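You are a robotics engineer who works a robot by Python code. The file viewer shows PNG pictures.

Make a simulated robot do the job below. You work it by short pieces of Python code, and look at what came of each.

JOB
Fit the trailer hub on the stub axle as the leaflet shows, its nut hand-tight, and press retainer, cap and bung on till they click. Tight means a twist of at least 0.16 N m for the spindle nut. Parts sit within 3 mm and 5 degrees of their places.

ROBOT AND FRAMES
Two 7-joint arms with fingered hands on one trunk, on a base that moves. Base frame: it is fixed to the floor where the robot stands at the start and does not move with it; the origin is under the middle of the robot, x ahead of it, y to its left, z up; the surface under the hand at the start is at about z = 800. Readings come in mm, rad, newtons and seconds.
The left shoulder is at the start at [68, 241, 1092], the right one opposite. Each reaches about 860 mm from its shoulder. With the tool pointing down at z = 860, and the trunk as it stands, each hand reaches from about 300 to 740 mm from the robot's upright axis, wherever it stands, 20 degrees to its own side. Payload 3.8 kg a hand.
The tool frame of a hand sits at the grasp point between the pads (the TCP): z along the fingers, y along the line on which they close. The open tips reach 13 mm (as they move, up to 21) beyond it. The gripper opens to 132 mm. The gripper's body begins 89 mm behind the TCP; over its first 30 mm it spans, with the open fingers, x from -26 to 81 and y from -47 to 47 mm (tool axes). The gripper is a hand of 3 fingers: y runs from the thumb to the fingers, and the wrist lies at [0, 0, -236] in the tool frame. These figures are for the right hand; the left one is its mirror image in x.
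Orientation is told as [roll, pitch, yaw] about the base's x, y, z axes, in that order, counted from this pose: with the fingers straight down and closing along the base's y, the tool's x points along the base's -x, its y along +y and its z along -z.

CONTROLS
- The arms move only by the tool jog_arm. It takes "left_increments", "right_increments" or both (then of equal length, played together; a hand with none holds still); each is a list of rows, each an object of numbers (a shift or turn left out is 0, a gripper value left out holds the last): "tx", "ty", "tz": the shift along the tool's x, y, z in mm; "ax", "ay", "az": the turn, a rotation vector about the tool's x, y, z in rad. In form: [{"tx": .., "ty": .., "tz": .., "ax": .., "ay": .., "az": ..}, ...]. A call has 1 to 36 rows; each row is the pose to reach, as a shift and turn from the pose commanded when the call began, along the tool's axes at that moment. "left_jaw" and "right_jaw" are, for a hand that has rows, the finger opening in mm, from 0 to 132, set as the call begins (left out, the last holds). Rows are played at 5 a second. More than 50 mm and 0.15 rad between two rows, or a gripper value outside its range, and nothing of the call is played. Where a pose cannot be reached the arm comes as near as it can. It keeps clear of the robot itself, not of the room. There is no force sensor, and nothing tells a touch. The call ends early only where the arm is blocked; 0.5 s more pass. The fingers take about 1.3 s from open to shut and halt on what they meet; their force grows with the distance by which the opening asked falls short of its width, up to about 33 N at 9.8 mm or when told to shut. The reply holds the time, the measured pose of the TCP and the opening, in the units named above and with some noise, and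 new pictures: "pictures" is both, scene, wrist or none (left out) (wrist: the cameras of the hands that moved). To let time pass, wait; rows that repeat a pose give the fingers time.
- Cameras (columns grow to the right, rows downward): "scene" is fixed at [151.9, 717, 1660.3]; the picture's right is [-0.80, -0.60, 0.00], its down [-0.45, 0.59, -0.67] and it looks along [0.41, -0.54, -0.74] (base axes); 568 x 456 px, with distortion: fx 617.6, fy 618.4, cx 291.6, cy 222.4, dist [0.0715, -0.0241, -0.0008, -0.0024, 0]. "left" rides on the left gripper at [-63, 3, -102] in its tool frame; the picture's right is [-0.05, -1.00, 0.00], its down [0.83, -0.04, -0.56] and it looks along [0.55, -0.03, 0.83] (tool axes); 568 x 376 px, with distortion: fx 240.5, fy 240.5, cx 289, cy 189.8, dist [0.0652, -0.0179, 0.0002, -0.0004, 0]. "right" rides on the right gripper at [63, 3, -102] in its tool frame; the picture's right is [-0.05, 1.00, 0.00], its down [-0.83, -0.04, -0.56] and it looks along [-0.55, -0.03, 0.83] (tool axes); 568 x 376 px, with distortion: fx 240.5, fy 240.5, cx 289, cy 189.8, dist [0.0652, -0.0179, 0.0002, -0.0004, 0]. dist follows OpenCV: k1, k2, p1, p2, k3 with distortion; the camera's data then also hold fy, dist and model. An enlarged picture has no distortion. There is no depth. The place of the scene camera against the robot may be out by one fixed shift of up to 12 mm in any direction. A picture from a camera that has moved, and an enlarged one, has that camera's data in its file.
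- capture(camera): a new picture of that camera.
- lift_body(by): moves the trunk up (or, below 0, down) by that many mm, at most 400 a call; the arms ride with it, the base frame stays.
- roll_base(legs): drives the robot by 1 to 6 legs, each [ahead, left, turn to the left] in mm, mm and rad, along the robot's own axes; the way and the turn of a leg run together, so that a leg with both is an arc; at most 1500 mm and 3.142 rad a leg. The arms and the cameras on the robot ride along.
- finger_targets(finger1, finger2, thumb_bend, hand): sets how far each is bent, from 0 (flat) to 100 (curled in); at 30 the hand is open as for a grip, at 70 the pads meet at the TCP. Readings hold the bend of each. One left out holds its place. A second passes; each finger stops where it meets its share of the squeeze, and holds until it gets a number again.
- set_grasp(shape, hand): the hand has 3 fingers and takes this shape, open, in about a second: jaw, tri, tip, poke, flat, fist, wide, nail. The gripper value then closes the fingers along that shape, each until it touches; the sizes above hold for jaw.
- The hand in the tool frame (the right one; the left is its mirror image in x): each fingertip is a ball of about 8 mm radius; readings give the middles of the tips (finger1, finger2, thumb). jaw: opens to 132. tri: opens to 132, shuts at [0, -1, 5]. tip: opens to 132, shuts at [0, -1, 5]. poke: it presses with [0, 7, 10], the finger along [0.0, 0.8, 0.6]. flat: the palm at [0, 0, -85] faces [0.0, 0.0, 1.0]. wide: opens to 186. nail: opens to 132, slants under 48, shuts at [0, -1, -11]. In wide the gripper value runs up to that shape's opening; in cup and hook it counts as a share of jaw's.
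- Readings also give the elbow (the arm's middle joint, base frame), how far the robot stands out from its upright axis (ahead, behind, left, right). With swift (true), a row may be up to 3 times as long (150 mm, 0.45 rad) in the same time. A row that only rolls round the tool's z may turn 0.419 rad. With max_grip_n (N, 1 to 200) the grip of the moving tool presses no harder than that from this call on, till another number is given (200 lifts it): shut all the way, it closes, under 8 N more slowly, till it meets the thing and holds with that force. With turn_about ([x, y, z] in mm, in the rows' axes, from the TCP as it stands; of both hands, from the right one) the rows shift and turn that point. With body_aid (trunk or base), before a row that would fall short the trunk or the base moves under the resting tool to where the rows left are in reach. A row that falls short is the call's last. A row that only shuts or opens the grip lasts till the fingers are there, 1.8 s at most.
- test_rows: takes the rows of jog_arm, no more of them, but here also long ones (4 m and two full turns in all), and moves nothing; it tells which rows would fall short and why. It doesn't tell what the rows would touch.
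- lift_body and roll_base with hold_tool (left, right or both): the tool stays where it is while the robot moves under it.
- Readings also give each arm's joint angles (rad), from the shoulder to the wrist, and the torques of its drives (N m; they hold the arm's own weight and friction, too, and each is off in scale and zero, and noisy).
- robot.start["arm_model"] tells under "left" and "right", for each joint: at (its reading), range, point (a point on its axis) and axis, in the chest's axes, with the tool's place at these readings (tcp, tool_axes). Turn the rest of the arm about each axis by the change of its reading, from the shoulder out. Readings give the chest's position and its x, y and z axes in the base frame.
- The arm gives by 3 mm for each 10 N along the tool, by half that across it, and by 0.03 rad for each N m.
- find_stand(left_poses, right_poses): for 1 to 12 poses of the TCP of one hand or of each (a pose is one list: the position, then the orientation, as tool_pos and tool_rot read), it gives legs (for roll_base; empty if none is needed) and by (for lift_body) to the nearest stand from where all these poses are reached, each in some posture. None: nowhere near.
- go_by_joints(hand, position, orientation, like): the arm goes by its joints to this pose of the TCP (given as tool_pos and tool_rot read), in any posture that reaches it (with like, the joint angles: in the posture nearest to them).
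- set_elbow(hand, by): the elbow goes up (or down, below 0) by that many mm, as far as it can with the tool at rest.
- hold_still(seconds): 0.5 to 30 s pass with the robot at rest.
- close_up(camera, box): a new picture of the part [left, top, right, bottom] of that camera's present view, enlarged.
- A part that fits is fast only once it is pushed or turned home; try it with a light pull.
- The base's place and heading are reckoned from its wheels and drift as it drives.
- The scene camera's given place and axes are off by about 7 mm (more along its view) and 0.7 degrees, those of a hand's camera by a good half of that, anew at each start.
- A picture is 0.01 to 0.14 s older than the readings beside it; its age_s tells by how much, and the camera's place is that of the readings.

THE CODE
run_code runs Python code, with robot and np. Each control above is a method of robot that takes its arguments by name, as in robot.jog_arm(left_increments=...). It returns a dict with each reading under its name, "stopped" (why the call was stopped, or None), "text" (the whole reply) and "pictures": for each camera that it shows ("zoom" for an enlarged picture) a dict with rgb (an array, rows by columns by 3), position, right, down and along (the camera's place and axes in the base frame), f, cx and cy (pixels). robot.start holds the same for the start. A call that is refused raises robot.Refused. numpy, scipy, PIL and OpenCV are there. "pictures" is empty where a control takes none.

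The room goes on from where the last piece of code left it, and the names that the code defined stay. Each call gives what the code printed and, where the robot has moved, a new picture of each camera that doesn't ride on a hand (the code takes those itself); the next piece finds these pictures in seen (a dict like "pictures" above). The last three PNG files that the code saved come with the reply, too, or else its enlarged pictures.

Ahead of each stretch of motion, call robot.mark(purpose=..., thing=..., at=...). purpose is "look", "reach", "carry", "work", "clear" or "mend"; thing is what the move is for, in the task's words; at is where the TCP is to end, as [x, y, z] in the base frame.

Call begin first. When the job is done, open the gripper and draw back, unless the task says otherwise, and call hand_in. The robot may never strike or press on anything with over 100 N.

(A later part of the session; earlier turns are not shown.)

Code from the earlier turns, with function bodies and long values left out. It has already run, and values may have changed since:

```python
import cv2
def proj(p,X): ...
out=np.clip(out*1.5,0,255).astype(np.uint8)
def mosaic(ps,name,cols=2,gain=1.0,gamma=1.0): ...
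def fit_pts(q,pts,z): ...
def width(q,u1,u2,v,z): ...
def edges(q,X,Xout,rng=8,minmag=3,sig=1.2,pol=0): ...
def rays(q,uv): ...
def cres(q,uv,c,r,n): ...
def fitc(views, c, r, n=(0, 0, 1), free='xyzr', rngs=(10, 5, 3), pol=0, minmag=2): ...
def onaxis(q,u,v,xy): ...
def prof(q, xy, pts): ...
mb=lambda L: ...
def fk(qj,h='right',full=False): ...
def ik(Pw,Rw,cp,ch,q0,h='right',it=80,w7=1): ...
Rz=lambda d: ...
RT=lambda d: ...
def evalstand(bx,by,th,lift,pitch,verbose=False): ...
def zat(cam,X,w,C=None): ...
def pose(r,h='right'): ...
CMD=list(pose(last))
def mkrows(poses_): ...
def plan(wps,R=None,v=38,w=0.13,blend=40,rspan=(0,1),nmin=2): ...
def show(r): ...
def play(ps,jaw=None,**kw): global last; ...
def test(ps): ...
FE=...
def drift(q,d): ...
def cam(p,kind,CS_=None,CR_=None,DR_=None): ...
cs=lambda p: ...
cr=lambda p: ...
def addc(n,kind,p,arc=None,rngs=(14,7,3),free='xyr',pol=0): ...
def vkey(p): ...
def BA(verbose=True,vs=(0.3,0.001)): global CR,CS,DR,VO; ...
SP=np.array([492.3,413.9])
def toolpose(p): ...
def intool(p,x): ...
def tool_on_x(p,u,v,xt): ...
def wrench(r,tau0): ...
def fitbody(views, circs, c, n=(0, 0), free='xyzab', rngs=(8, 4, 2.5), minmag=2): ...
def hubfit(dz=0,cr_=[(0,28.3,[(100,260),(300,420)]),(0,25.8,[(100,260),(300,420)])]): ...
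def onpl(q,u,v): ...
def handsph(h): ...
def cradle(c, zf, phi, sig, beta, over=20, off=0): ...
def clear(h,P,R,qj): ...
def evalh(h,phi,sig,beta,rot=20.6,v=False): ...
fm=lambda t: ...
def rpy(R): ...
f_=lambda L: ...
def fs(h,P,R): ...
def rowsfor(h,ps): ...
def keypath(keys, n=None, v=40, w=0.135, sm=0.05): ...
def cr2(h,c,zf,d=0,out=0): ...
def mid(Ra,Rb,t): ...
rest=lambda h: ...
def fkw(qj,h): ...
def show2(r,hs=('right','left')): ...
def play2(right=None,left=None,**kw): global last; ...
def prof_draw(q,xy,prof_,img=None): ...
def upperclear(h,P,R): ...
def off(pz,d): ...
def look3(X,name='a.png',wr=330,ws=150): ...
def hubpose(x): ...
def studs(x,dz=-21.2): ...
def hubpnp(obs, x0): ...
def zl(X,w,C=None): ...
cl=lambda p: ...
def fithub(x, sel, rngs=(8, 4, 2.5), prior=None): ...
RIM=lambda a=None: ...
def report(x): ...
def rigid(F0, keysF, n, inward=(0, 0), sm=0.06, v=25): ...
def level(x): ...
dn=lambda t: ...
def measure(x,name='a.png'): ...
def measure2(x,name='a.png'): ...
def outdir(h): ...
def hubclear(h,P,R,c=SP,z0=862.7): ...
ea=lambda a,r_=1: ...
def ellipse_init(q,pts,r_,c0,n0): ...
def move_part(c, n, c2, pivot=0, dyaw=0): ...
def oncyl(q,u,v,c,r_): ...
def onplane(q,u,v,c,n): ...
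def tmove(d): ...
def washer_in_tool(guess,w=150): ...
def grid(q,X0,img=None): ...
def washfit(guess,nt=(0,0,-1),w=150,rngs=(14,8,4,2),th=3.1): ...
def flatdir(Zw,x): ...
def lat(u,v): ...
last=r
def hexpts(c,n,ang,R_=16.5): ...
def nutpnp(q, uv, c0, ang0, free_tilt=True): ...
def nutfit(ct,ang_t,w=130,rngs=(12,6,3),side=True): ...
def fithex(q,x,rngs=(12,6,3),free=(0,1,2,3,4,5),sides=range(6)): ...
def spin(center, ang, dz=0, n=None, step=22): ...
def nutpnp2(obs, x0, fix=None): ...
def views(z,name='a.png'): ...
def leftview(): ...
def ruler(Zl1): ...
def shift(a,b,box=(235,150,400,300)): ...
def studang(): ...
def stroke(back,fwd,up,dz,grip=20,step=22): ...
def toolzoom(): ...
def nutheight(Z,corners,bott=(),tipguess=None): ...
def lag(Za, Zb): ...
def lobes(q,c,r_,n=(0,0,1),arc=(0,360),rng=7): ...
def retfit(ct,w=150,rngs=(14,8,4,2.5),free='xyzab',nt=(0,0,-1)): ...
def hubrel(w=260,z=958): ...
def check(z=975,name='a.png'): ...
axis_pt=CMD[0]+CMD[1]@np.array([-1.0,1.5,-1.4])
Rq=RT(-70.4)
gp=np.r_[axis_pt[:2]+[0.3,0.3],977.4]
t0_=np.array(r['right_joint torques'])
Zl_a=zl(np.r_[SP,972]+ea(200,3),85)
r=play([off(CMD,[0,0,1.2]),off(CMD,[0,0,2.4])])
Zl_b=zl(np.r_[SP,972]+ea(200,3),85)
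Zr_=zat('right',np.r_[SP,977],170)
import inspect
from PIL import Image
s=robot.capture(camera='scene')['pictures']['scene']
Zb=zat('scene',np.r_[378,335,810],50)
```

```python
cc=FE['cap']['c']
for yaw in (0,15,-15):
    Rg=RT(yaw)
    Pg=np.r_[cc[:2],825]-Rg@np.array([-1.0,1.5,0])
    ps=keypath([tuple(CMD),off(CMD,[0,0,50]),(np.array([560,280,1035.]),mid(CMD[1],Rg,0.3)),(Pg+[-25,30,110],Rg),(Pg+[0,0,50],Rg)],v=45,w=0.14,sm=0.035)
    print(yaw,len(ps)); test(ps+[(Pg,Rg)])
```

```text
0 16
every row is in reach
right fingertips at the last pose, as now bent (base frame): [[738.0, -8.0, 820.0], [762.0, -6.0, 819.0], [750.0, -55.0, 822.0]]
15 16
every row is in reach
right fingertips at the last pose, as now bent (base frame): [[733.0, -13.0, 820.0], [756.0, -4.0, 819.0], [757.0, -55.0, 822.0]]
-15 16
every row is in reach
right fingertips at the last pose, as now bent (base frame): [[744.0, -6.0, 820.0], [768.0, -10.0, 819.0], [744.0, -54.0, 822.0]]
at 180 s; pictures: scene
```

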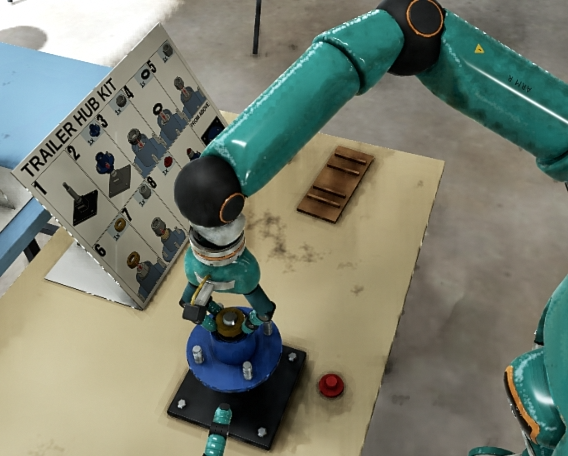

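```python
robot.mark(purpose='clear',thing='retainer',at=[489.,418.,1030.])
r=play([tuple(CMD)],jaw=76)
Rg=RT(5); Pg=np.r_[cc[:2],825]-Rg@np.array([-1.0,1.5,0])
ps=keypath([tuple(CMD),off(CMD,[0,0,55]),(np.array([560,280,1035.]),mid(CMD[1],Rg,0.35)),(Pg+[-25,30,115],Rg),(Pg+[0,0,45],Rg)],v=45,w=0.14,sm=0.035)
for p,R_ in ps[:5]: print(p.round(0))
robot.mark(purpose='reach',thing='cap',at=[float(v) for v in Pg])
r=play(ps)
Zc=zat('right',cc+[0,0,-15],170); Zs=zat('scene',cc+[0,0,-10],60); Zs2=zat('scene',np.r_[SP,965],55); Zl2=zl(np.r_[SP,975]+ea(200,3),85)
mosaic([Zc,Zs,Zs2,ruler(Zl2)],'a.png',2,gamma=0.8)
```

```text
t 181.0 stopped None pos [489.5 417.4 978.6] rpy [ -0.2  -0.2 -70.4] err [ 0.4 -0.4 -1.2] [-0.24  0.16 -0.02] w 75.4 
  tips [[11.4, 46.1, 4.7], [-11.4, 46.0, 5.4], [0.0, -45.7, 5.0]] q [2.478, 0.688, -1.883, 1.375, 2.194, -1.335, 1.122] tau [15.69, 3.07, 4.74, -1.27, -0.05, -0.02, -0.06] trunk [-399.0, 82.0]
[489. 417. 997.]
[ 493.  411. 1025.]
[ 509.  380. 1035.]
[ 529.  341. 1035.]
[ 549.  301. 1035.]
t 184.7 stopped None pos [752.6 -31.5 870.4] rpy [-0.1 -0.1  5.2] err [ 2.4 -0.8  0.4] [-0.11 -0.07  0.16] w 75.4 
  tips [[11.4, 46.1, 4.7], [-11.4, 46.0, 5.4], [0.0, -45.7, 5.0]] q [1.946, 1.374, -1.864, 0.929, 2.037, -1.333, -1.325] tau [11.91, 2.79, 4.37, -1.31, 0.0, 0.01, -0.1] trunk [-399.0, 82.0]
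at 185 s; pictures: scene, a.png
```

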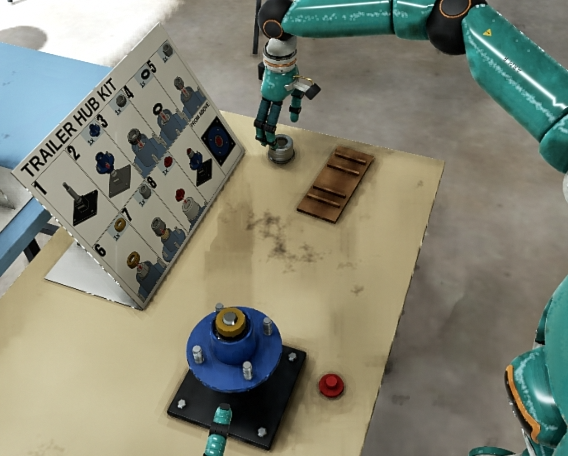

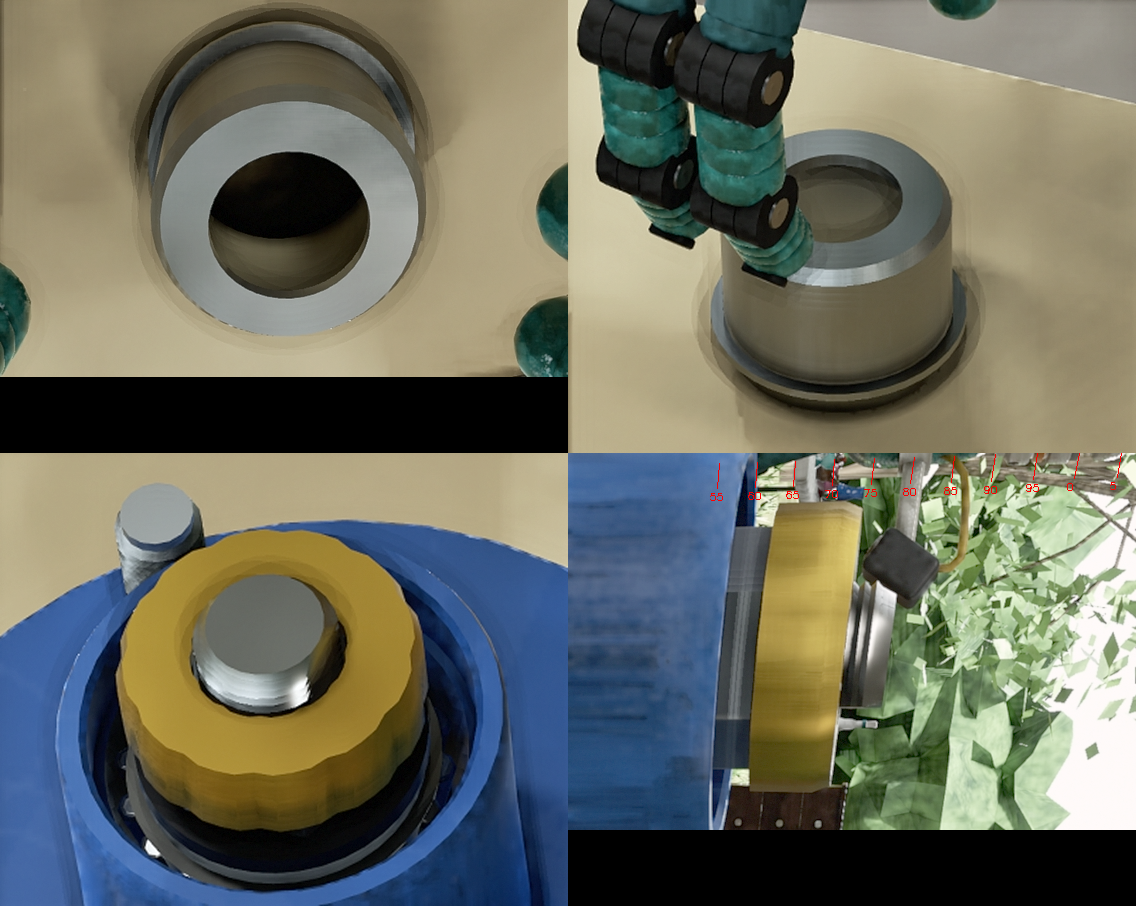

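```python
res=[]
for k in range(3):
    Zc=zat('right',cc+[0,0,-8],170); P,R=toolpose(Zc)
    x,e,im=fitbody([cr(Zc)],[[(0,14.35,None),(0,22.8,None)]],np.r_[752,-30,840],free='xyz',rngs=(10,5,3))
    x1,e1,_,_=fitc([(cr(Zc),None)],x[:3],22.8,free='xyr',rngs=(4,3))
    x2,e2,_,_=fitc([(cr(Zc),None)],x[:3],14.35,free='xyr',rngs=(4,3))
    print(x.round(2),e,P.round(1),(R.T@(x[:3]-P)).round(2),x1[3].round(2),x2[3].round(2))
# flange
a0=np.degrees(np.arctan2(R[1,0],R[0,0]))
xf,ef,imf,_=fitc([(cr(Zc),(a0-70,a0+70))],np.r_[x[:2],809],27.9,free='zr',rngs=(4,3)); print(xf,ef)
xg,eg,img,_=fitc([(cr(Zc),(a0-70,a0+70))],np.r_[x[:2],809],24.8,free='z',rngs=(4,3)); print(xg,eg)
Zs=zat('scene',cc+[0,0,-10],60)
xs,es,ims=fitbody([cs(Zs)],[[(0,14.35,[(130,380)]),(0,22.8,[(130,380)])]],cc,free='xyz',rngs=(8,4,3)); print(xs,es)
mosaic([im[0],imf[0],img[0],ims[0]],'a.png',2)
```

```text
[752.24 -29.13 840.98   0.     0.  ] 0.023 [750.9 -32.1 870.8] [-1.58  2.83 29.8 ] 22.81 14.33
[752.24 -29.13 840.98   0.     0.  ] 0.024 [750.9 -32.1 870.8] [-1.58  2.83 29.8 ] 22.81 14.33
[752.24 -29.13 840.98   0.     0.  ] 0.023 [750.9 -32.1 870.8] [-1.58  2.83 29.8 ] 22.81 14.33
[752.237 -29.132 807.519  27.839   0.      0.   ] 0.063
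[752.237 -29.132 809.529  24.8     0.      0.   ] 0.061
[751.247 -29.48  839.724   0.      0.   ] 0.023
at 185 s; pictures: a.png
```

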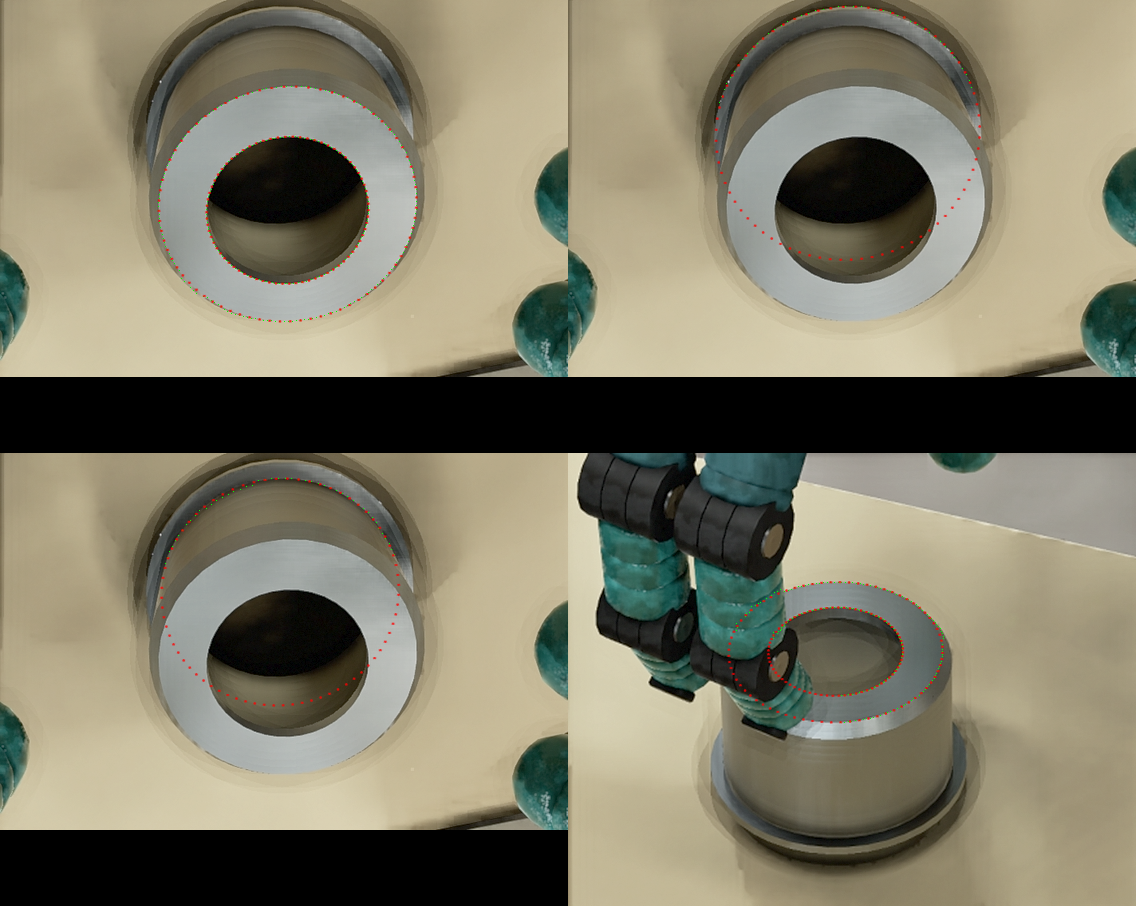

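```python
Pt,Rt=tmove([-0.6,1.3,46.5])
robot.mark(purpose='reach',thing='cap',at=[float(v) for v in Pt])
r=play(keypath([tuple(CMD),(Pt,Rt)],n=4),jaw=68)
r=play([tuple(CMD)],jaw=0,max_grip_n=20)
Zc=zat('right',cc+[0,0,-8],230); P,R=toolpose(Zc)
x,e,im=fitbody([cr(Zc)],[[(0,14.35,None),(0,22.8,None)]],np.r_[752,-29.5,841],free='xyzab',rngs=(10,5,3)); print(x.round(3),e,intool(Zc,np.r_[x[:3],0,x[3:]]))
Zs=zat('scene',cc+[0,0,-10],70)
mosaic([im[0],Zs],'a.png',2)
```

```text
t 185.8 stopped None pos [751.6 -30.3 823.6] rpy [-0.1 -0.2  5. ] err [ 0.9 -0.9  0.1] [-0.1  -0.18  0.04] w 67.1 
  tips [[12.4, 41.8, 5.1], [-13.0, 42.6, 4.4], [0.3, -43.3, 4.1]] q [1.841, 1.339, -1.84, 0.92, 2.044, -1.248, -1.325] tau [12.67, 5.0, 4.15, -1.09, -0.17, 0.02, -0.03] trunk [-399.0, 82.0]
t 187.3 stopped None pos [751.4 -30.7 823.7] rpy [-0.1 -0.2  5. ] err [ 0.7 -1.3  0.2] [-0.1  -0.18  0.04] w 43.0 
  tips [[11.6, 29.2, 5.2], [-12.5, 30.0, 4.7], [0.0, -29.7, 4.0]] q [1.843, 1.34, -1.84, 0.922, 2.042, -1.246, -1.323] tau [12.56, 4.47, 4.48, -1.11, 0.05, 0.02, -0.06] trunk [-399.0, 82.0]
[752.907 -30.518 840.36    0.008   0.005] 0.024 (array([ -2.14,   0.67, -16.87]), array([-0.54,  0.23]))
at 187 s; pictures: scene, a.png
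```

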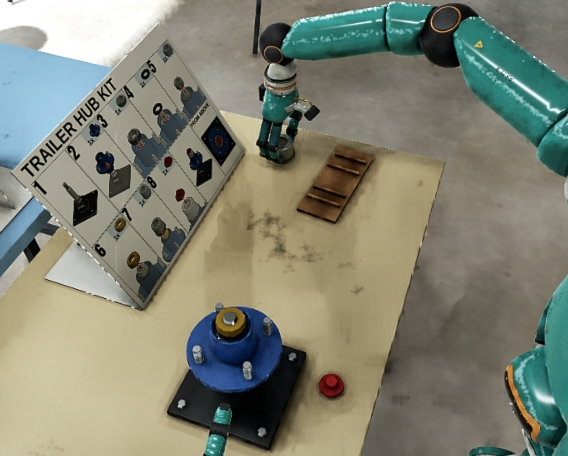

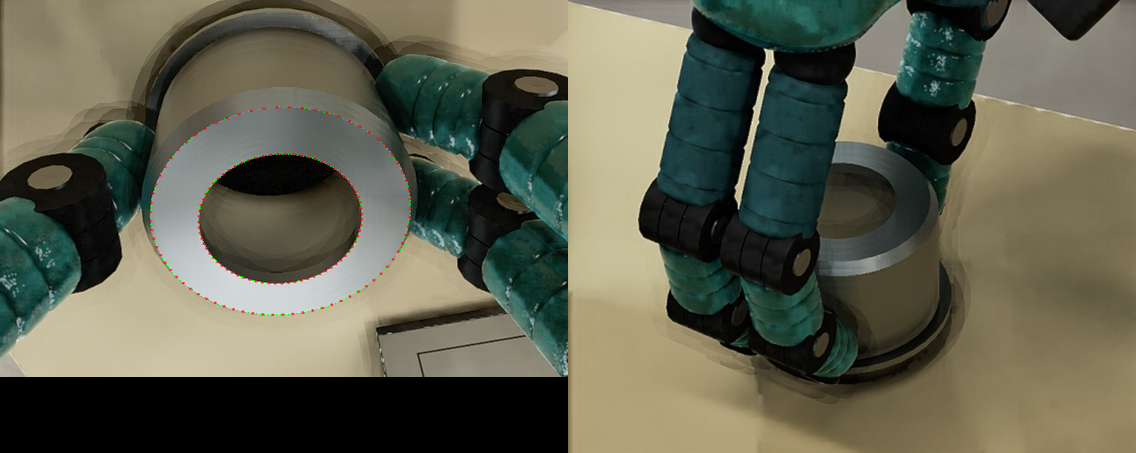

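```python
Rh=RT(-70.4); axC=np.array([490.5,417.1])
Pg=np.r_[axC,1012]-Rh@np.array([-1.8,0.8,0])
ps=keypath([tuple(CMD),off(CMD,[-3,3,60]),(np.array([560,275,1036.]),mid(CMD[1],Rh,0.8)),(Pg+[0,0,24],Rh),(Pg,Rh)],v=45,w=0.14,sm=0.03)
for p,R_ in ps[-6:]: print(p.round(0))
robot.mark(purpose='carry',thing='cap',at=[float(v) for v in Pg])
r=play(ps)
Zr_,Zs1,Zl1=check(990)
```

```text
[ 557.  281. 1034.]
[ 537.  321. 1036.]
[ 518.  360. 1036.]
[ 499.  399. 1035.]
[ 491.  415. 1023.]
[ 489.  419. 1012.]
t 191.0 stopped None pos [ 487.   418.7 1010.9] rpy [ -0.2   0.1 -70.3] err [-2.1  0.2 -1.1] [-0.02  0.24  0.1 ] w 42.0 
  tips [[11.7, 28.1, 5.2], [-12.5, 30.0, 4.7], [0.0, -28.4, 4.6]] q [2.496, 0.691, -1.836, 1.337, 2.199, -1.403, 1.115] tau [16.53, 3.88, 4.53, -1.79, 0.01, 0.02, -0.12] trunk [-399.0, 82.0]
at 191 s; pictures: scene, a.png
```

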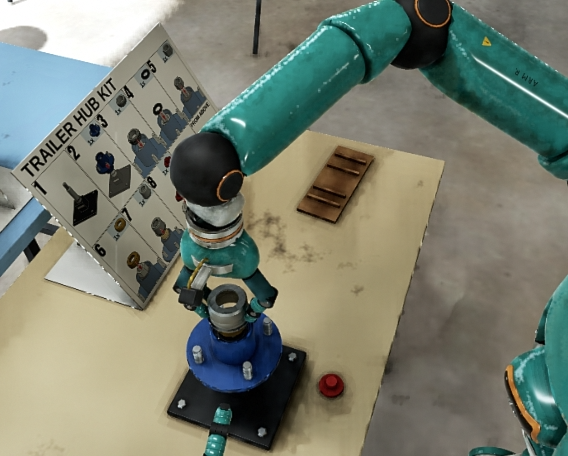

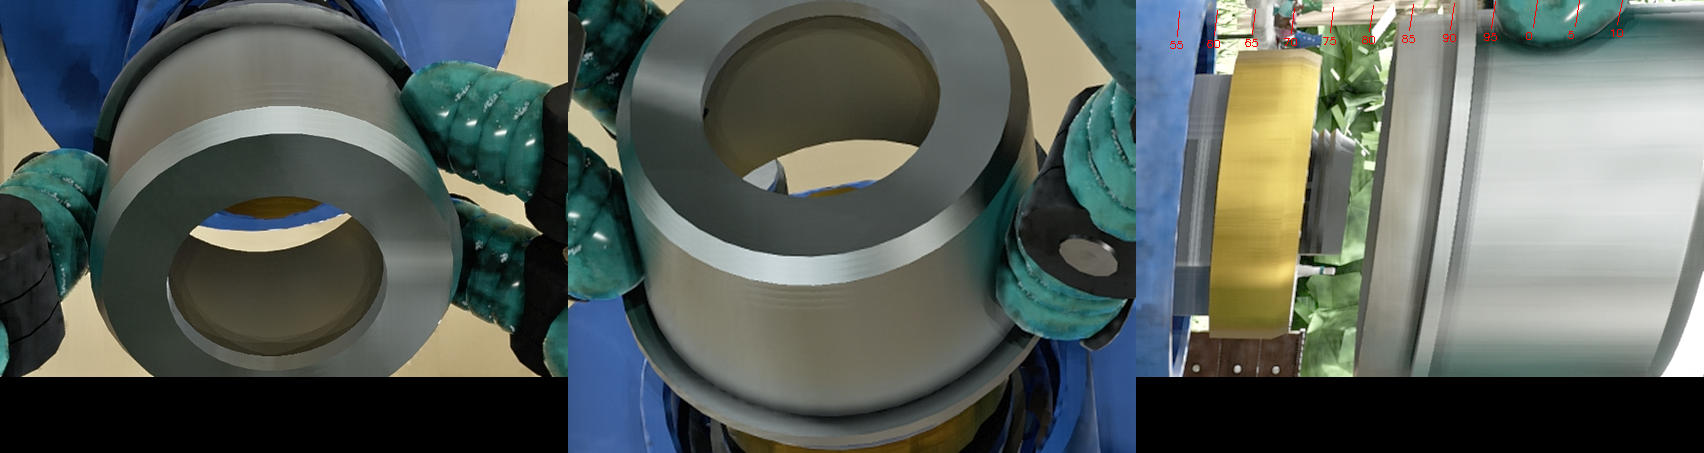

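```python
Zr_=zat('right',np.r_[SP,985],260); P,R=toolpose(Zr_)
c0=P+R@np.array([-2.1,0.7,-16.9])
xr,e,imr=fitbody([cr(Zr_)],[[(0,14.35,None),(0,22.8,None)]],c0,free='xyzab',rngs=(10,5,3)); print('right',xr.round(3),e,intool(Zr_,np.r_[xr[:3],0,xr[3:]]))
a0=np.degrees(np.arctan2(R[1,0],R[0,0]))
xr2,e,imr2=fitbody([cr(Zr_)],[[(0,14.35,None),(0,22.8,None),(-31.45,24.8,[(a0-50,a0+50)])]],xr[:3],xr[3:],free='xyzab',rngs=(4,3,2)); print('right2',xr2.round(3),e)
xh,eh,ih=fitbody([cr(Zr_)],[[(0,28.3,[(a0-25,a0+25)]),(0,25.8,[(a0-20,a0+20)]),(-49.5,64.6,[(a0+45,a0+85),(a0-85,a0-45)])]],np.r_[490.6,414.9,961],free='xy',rngs=(6,3,2)); print('hub right',xh.round(2),eh)
Zs1=zat('scene',np.r_[SP,995],80)
xs,es,ims=fitbody([cs(Zs1)],[[(0,14.35,None),(0,22.8,None)]],xr[:3]+[1.7,-1,0],free='xyzab',rngs=(10,5,3)); print('scene',xs.round(3),es)
Zl1=zl(np.r_[SP,990]+ea(200,3),150)
mosaic([imr2[0],ih[0],ims[0],Zl1],'a.png',2)
```

```text
right [ 487.186  418.486 1026.769    0.02    -0.013] 0.025 (array([ -2.36,   0.9 , -17.01]), array([-0.87,  0.69]))
right2 [ 487.237  418.371 1026.586    0.018   -0.009] 0.03
hub right [489.87 414.05 961.     0.     0.  ] 0.138
scene [ 492.639  414.24  1020.692    0.072   -0.059] 0.124
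at 191 s; pictures: a.png
```

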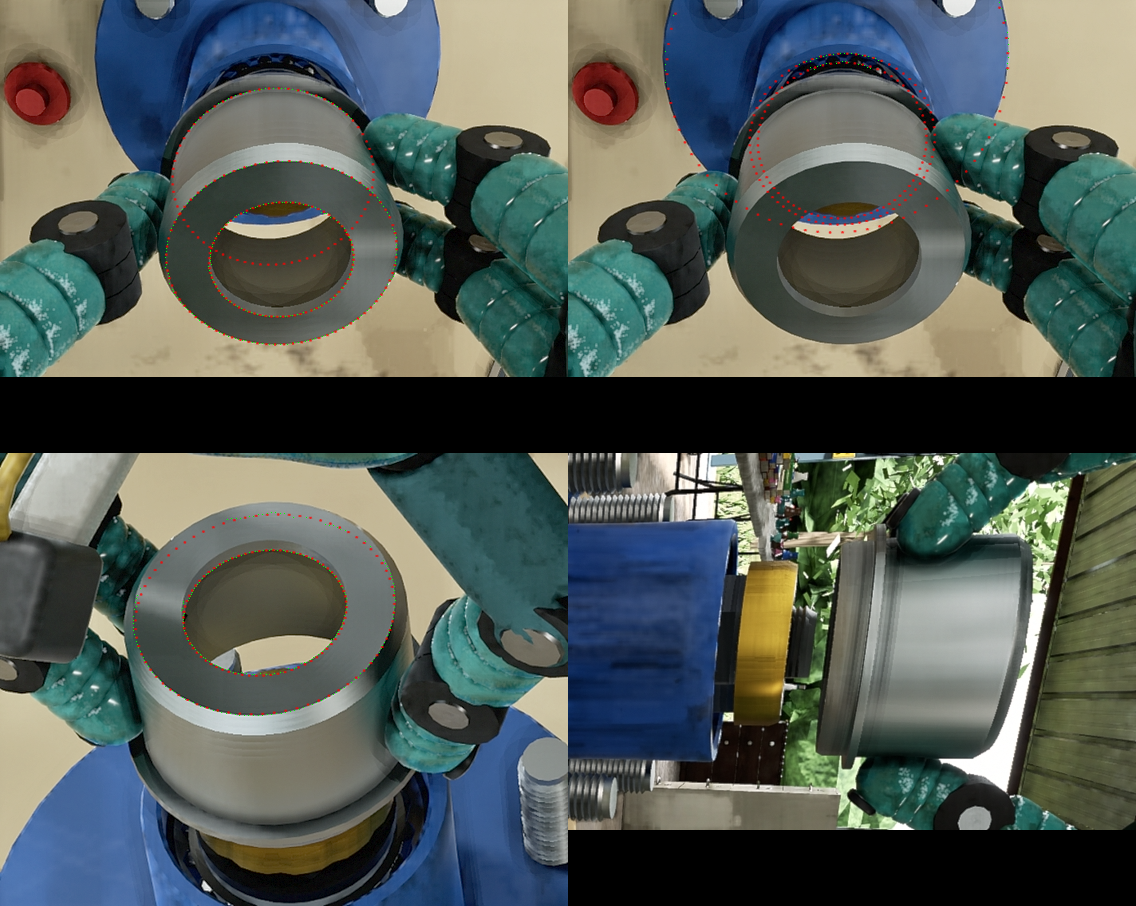

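```python
def multi(q,circs,c,n=(0,0),free='xyz',d=2.5,dz=(0,),rngs=(8,4,2.5),n0=0):
    best=None
    for dx in (-d,0,d):
        for dy in (-d,0,d):
            for z_ in dz:
                try: x,e,im=fitbody([q],[circs],np.array(c)+[dx,dy,z_],n,free=free,rngs=rngs)
                except Exception: continue
                if best is None or e<best[1]: best=(x,e,im[0])
    return best
xs,es,ims=multi(cs(Zs1),[(0,14.35,None),(0,22.8,None)],[489,417.5,1026],(0.018,-0.009)); print(xs.round(2),es)
xs,es,ims=fitbody([cs(Zs1)],[[(0,14.35,None),(0,22.8,None),(-31.45,24.8,[(80,190)])]],xs[:3],xs[3:],free='xyzab',rngs=(4,3,2)); print(xs.round(3),es)
xhs,ehs,ihs=multi(cs(Zs1),[(0,28.3,[(70,200)]),(0,25.8,[(70,200)])],np.r_[SP,960.7],free='xy',d=1.); print(xhs.round(2),ehs)
Zh=zat('right',np.r_[SP,950],260)
xh,eh,ih=multi(cr(Zh),[(0,28.3,[(a0-35,a0+35)]),(0,25.8,[(a0-25,a0+25)]),(-49.5,64.6,[(a0+30,a0+85),(a0-85,a0-30)])],[490.6,414.9,961],free='xyz',d=1.5,dz=(-1,1)); print(xh.round(2),eh,toolpose(Zh)[0],toolpose(Zr_)[0])
Zl1=zl(np.r_[SP,975]+ea(200,3),125)
mosaic([ims[0],ihs,ih,Zl1],'a.png',2)
```

```text
[ 489.26  417.35 1028.88    0.02   -0.01] 0.028
[ 491.027  415.721 1025.504    0.009    0.001] 0.055
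[492.36 413.71 960.7    0.     0.  ] 0.041
[488.47 416.89 962.96   0.     0.  ] 0.062 [ 485.474  420.445 1009.772] [ 485.474  420.445 1009.772]
at 191 s; pictures: a.png
```

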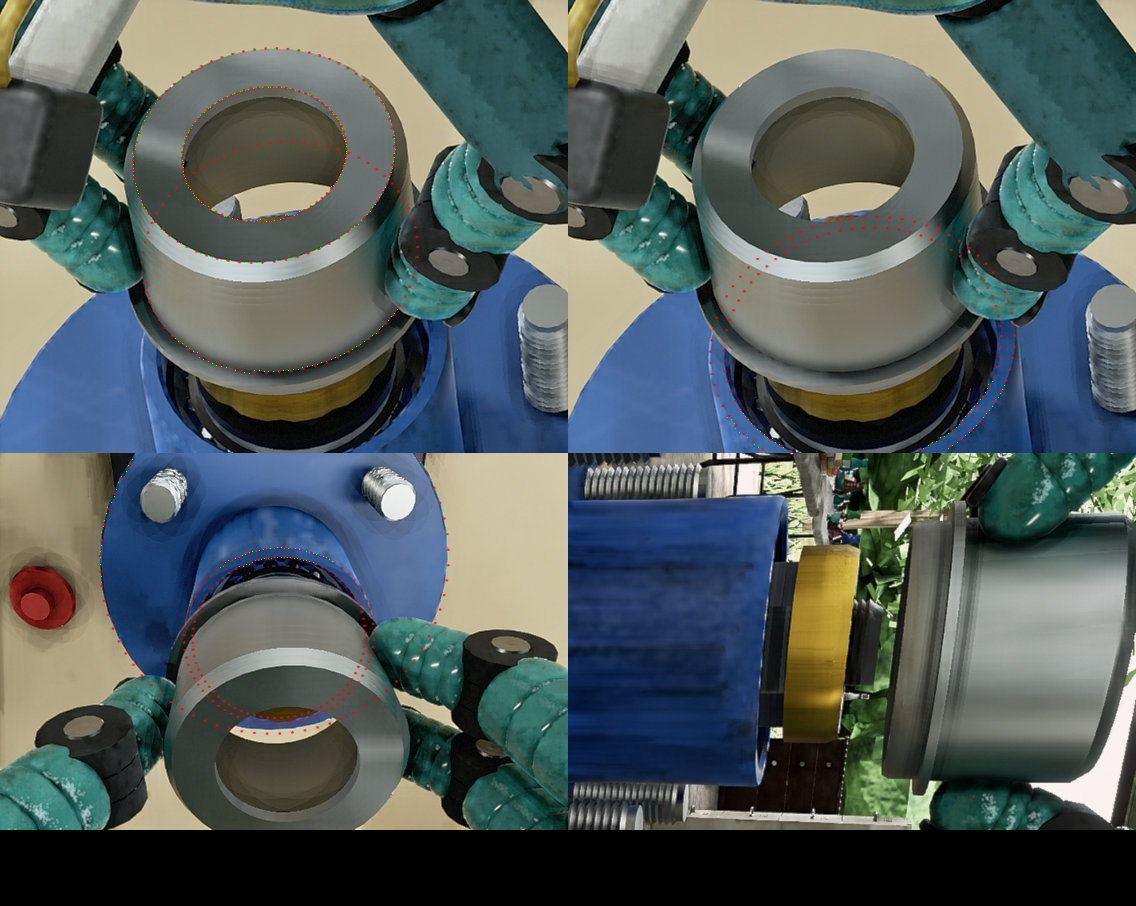

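```python
q=cl(Zl1); print(q['position'],q['f'],q['cx'],q['cy'])
def rayof(q,u,v):
    d=np.array(q['along'])+np.array(q['right'])*(u-q['cx'])/q['f']+np.array(q['down'])*(v-q['cy'])/q['f']; return d/np.linalg.norm(d)
def azel(q,u,v):
    d=rayof(q,u,v); return np.degrees(np.arctan2(d[1],d[0])),d[2]/np.hypot(d[0],d[1])
# cylindrical panorama: x = azimuth, y = tan(elevation), scaled to mm at the axis
def pano(q,zr=(950,1035),wr=36,s=10,ctr=None):
    ctr=SP if ctr is None else ctr
    C=np.array(q['position']); d=np.r_[ctr-C[:2],0]; D=np.linalg.norm(d); d/=D; rt=np.cross(d,[0,0,1])
    xs_=np.arange(-wr*s,wr*s)/s; zs=np.arange(zr[1]*s,zr[0]*s,-1)/s
    X,Z=np.meshgrid(xs_,zs); Pw=np.r_[ctr,0]+X[...,None]*rt+Z[...,None]*np.array([0,0,1.])
    uv=proj(q,Pw.reshape(-1,3)).reshape(X.shape+(2,)).astype(np.float32)
    return cv2.remap(q['rgb'],uv[...,0],uv[...,1],cv2.INTER_CUBIC),D,rt
im,D,rt=pano(q); print(D,rt)
im=np.ascontiguousarray(im)
for z in range(950,1036,5): cv2.line(im,(0,(1035-z)*10),(15,(1035-z)*10),(255,0,0),1); cv2.putText(im,str(z),(17,(1035-z)*10+4),0,0.4,(255,0,0))
for x_ in range(-35,36,5): cv2.line(im,(360+x_*10,835),(360+x_*10,850),(255,0,0),1)
Image.fromarray(im).save('a.png')
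```

```text
[398.476 669.307 978.406] 1118.2 -83.9 685.6
272.09472180324246 [-0.939 -0.345  0.   ]
at 191 s; pictures: a.png
```

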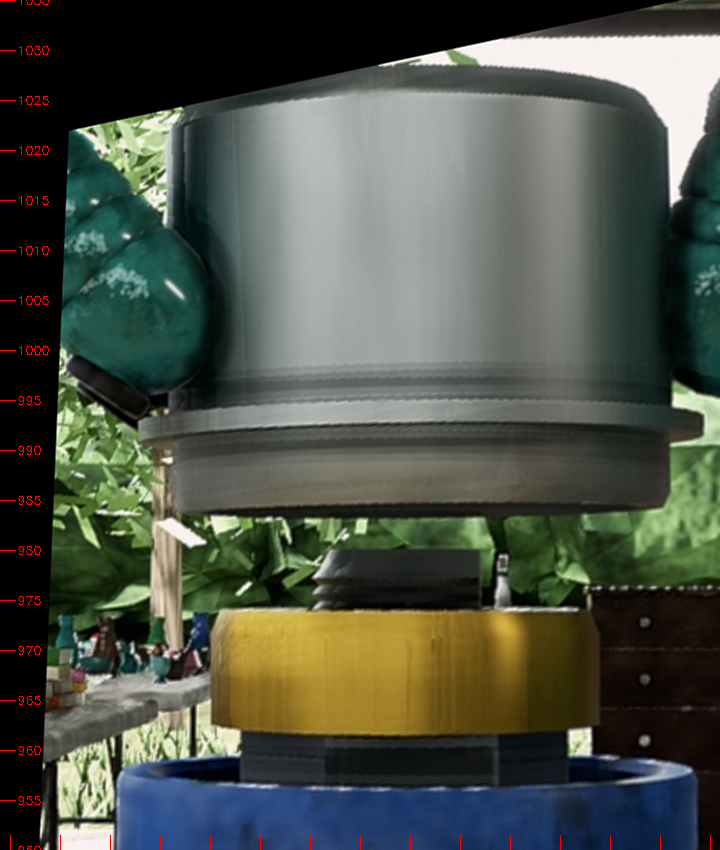

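```python
c=CMD[0]+CMD[1]@np.array([-2.3,0.9,-17.])
T1=move_part(c,(0.016,-0.007,1),c+[1.5,-2.1,-7]); T2=off(T1,[0,0,-15.5])
robot.mark(purpose='carry',thing='cap',at=[float(v) for v in T2[0]])
r=play([T1,off(T1,[0,0,-10]),T2])
def side(zr=(945,1015),z=975,w=125,name=None):
    Z=zl(np.r_[SP,z]+ea(200,3),w); q=cl(Z); im,D,rt=pano(q,zr,ctr=SP+ea(200,4.7)[:2]); im=np.ascontiguousarray(im)
    for z_ in range(zr[0],zr[1]+1,5): cv2.line(im,(0,(zr[1]-z_)*10),(15,(zr[1]-z_)*10),(255,0,0),1); cv2.putText(im,str(z_),(17,(zr[1]-z_)*10+4),0,0.4,(255,0,0))
    return im
S1=side()
Zs1=zat('scene',np.r_[SP,980],70)
xs,es,ims=multi(cs(Zs1),[(0,14.35,None),(0,22.8,None)],[492.3,413.8,1003],(0,0)); print(xs.round(2),es)
mosaic([S1,ims],'a.png',2)
```

```text
t 192.0 stopped None pos [489.7 417.  989.3] rpy [  0.6  -0.7 -70.3] err [-1.2  0.7 -0.2] [-0.11  0.13  0.1 ] w 42.0 
  tips [[11.7, 28.1, 5.2], [-12.5, 30.0, 4.7], [0.0, -28.4, 4.6]] q [2.491, 0.686, -1.876, 1.37, 2.183, -1.353, 1.127] tau [15.68, 3.92, 5.12, -1.73, -0.14, -0.01, -0.07] trunk [-399.0, 82.0]
[ 491.86  415.06 1007.27    0.      0.  ] 0.02
at 192 s; pictures: scene, a.png
```

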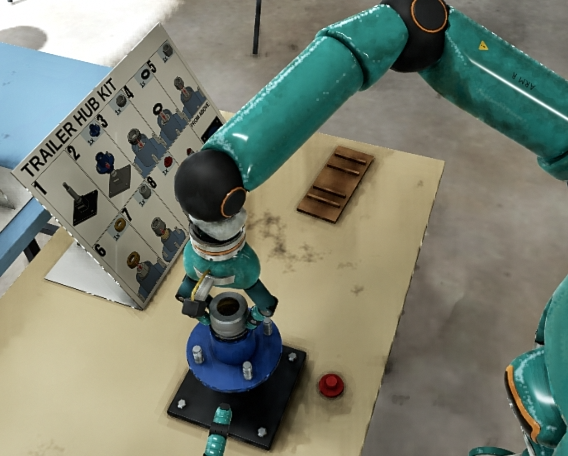

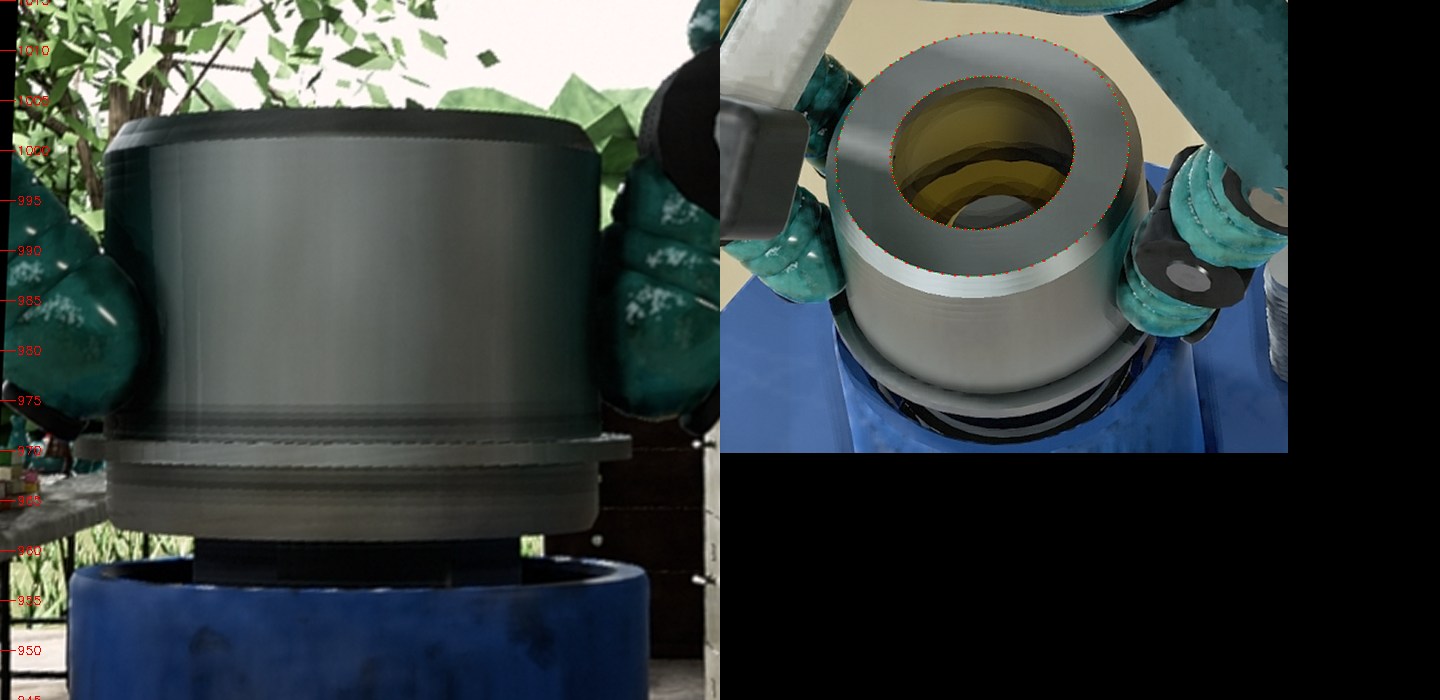

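```python
B=off(CMD,[-0.6,-0.25,0])
robot.mark(purpose='work',thing='cap',at=[float(v) for v in B[0]+[0,0,-15]])
r=play([off(B,[0,0,-d]) for d in (3,6.5,9.5,12.5,15)])
S2=side(); Zs1=zat('scene',np.r_[SP,975],70)
Zr_=zat('right',np.r_[SP,980],230); P,R=toolpose(Zr_)
xr,e,imr=fitbody([cr(Zr_)],[[(0,14.35,None),(0,22.8,None)]],P+R@np.array([-2.3,0.9,-17.5]),free='xyzab',rngs=(10,5,3)); print('right',xr.round(3),e,intool(Zr_,np.r_[xr[:3],0,xr[3:]]))
mosaic([S2,Zs1],'a.png',2)
```

```text
t 193.2 stopped None pos [490.2 416.6 978.6] rpy [  0.9  -0.6 -70.2] err [-0.1  0.5  4.1] [ 0.15 -0.08  0.22] w 41.8 
  tips [[11.7, 28.1, 5.2], [-12.5, 30.0, 4.7], [0.0, -28.4, 4.6]] q [2.473, 0.689, -1.878, 1.391, 2.166, -1.326, 1.14] tau [10.98, 2.73, 2.8, -0.74, -0.62, -0.26, 0.0] trunk [-399.0, 82.0]
right [490.319 414.503 995.62    0.005  -0.003] 0.02 (array([ -2.32,   1.07, -17.42]), array([-0.81,  1.03]))
at 193 s; pictures: scene, a.png
```

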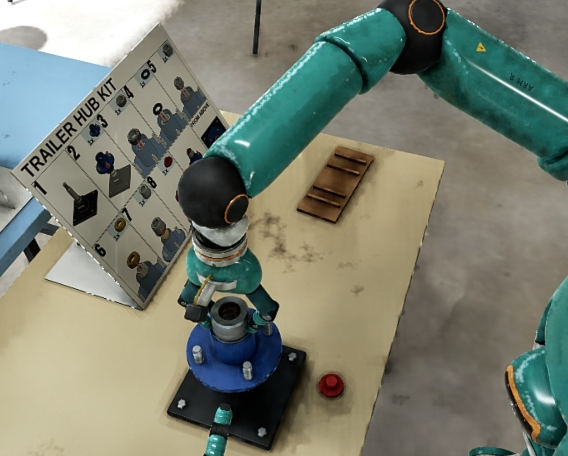

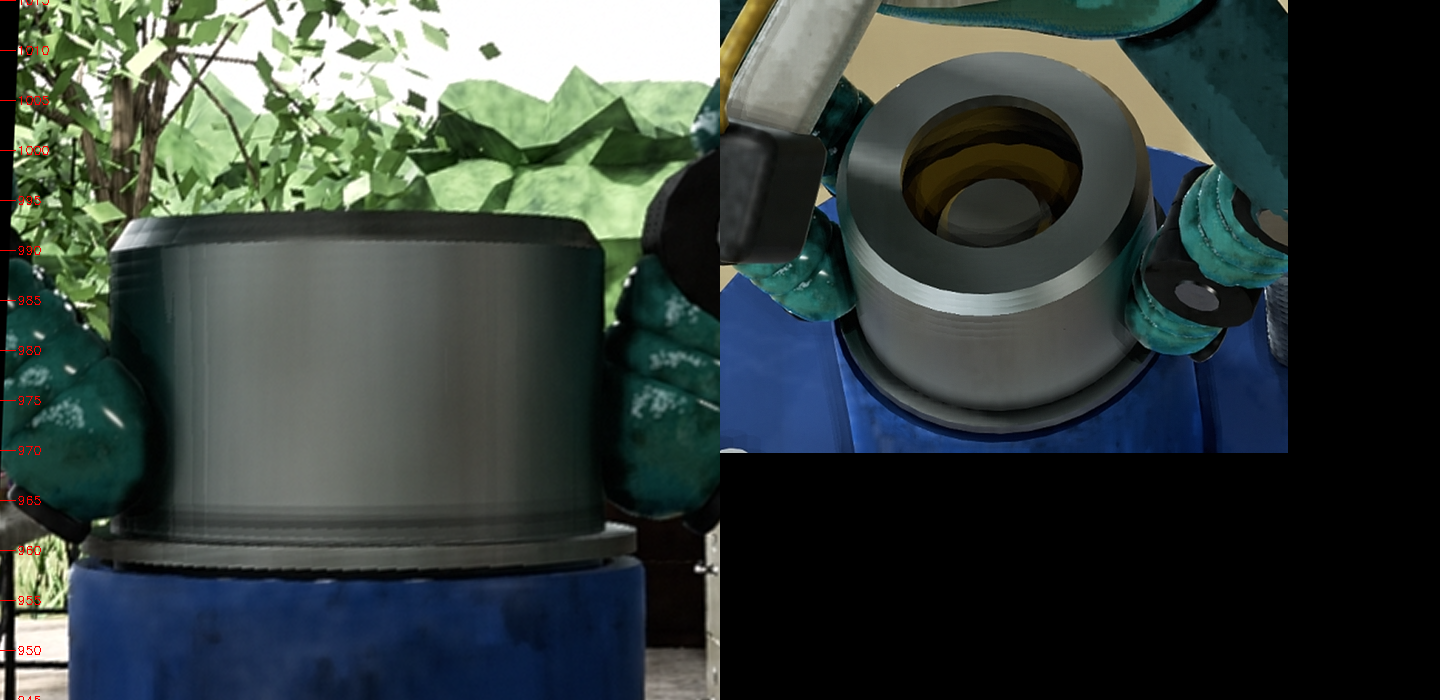

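```python
B2=tuple(CMD)
robot.mark(purpose='work',thing='cap',at=[float(v) for v in B2[0]+[0,0,-5]])
r=play([off(B2,[0,0,-d]) for d in (1,2.5,4,5)],jaw=0,max_grip_n=30)
S3=side(); Zs1=zat('scene',np.r_[SP,975],70)
Zr_=zat('right',np.r_[SP,980],230); P,R=toolpose(Zr_)
xr,e,imr=fitbody([cr(Zr_)],[[(0,14.35,None),(0,22.8,None)]],P+R@np.array([-2.3,0.9,-17.5]),free='xyzab',rngs=(10,5,3)); print('right',xr.round(3),e,intool(Zr_,np.r_[xr[:3],0,xr[3:]]))
mosaic([S3,Zs1],'a.png',2)
```

```text
t 194.2 stopped None pos [490.2 416.5 976.7] rpy [  0.9  -0.5 -70.4] err [-0.1  0.4  7.2] [ 0.28 -0.1  -0.01] w 42.1 
  tips [[11.7, 28.1, 5.2], [-12.4, 29.1, 4.6], [0.0, -28.8, 3.1]] q [2.47, 0.691, -1.876, 1.396, 2.161, -1.319, 1.143] tau [7.52, 1.69, 1.31, -0.1, -0.67, -0.55, -0.07] trunk [-399.0, 82.0]
right [490.676 414.136 994.605   0.004  -0.004] 0.019 (array([ -2.26,   1.17, -17.88]), array([-0.69,  1.14]))
at 194 s; pictures: scene, a.png
```

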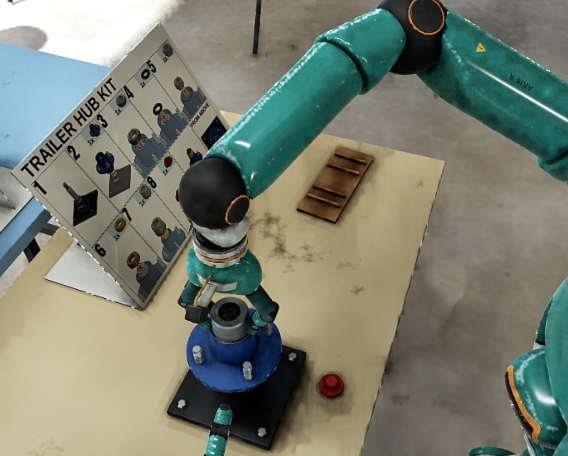

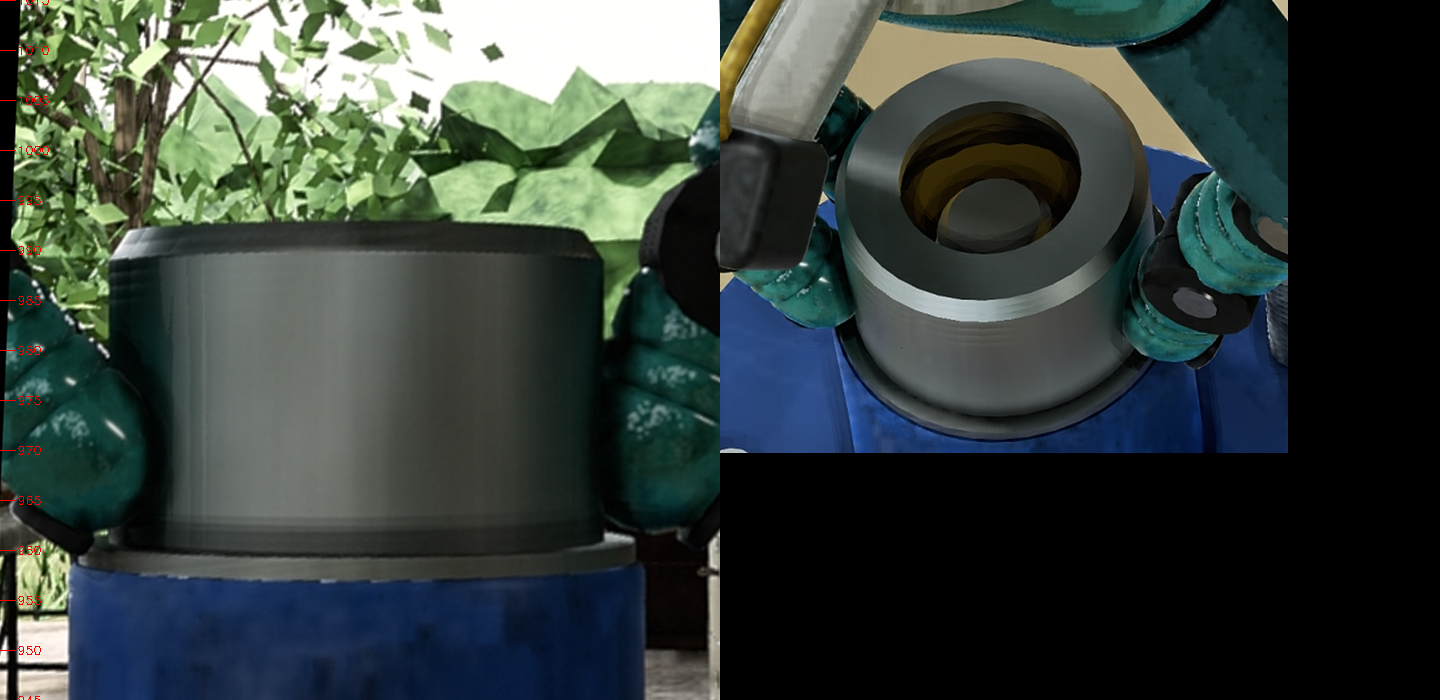

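```python
B3=tuple(CMD)
robot.mark(purpose='work',thing='cap',at=[float(v) for v in B3[0]+[0,0,10.5]])
r=play([off(B3,[0,0,d]) for d in (4,7.5,9.3,10.5)],jaw=0,max_grip_n=16)
S4=side()
mosaic([S3,S4],'a.png',2)
Zr_=zat('right',np.r_[SP,980],230); P,R=toolpose(Zr_)
xr,e,imr=fitbody([cr(Zr_)],[[(0,14.35,None),(0,22.8,None)]],P+R@np.array([-2.3,0.9,-17.5]),free='xyzab',rngs=(10,5,3)); print('right',xr.round(3),e,intool(Zr_,np.r_[xr[:3],0,xr[3:]]))
```

```text
t 195.4 stopped None pos [489.4 416.4 978.2] rpy [  0.5  -0.7 -70.2] err [-0.9  0.3 -1.8] [-0.07  0.2   0.21] w 42.2 
  tips [[11.7, 28.1, 5.2], [-12.4, 29.1, 4.6], [-0.5, -30.3, 3.9]] q [2.47, 0.689, -1.871, 1.388, 2.164, -1.333, 1.138] tau [16.46, 5.17, 4.42, -2.17, -0.88, -1.12, -0.1] trunk [-399.0, 82.0]
right [491.18  413.226 993.65    0.005  -0.005] 0.02 (array([ -2.22,   0.65, -16.74]), array([-0.92,  0.67]))
at 195 s; pictures: scene, a.png
```

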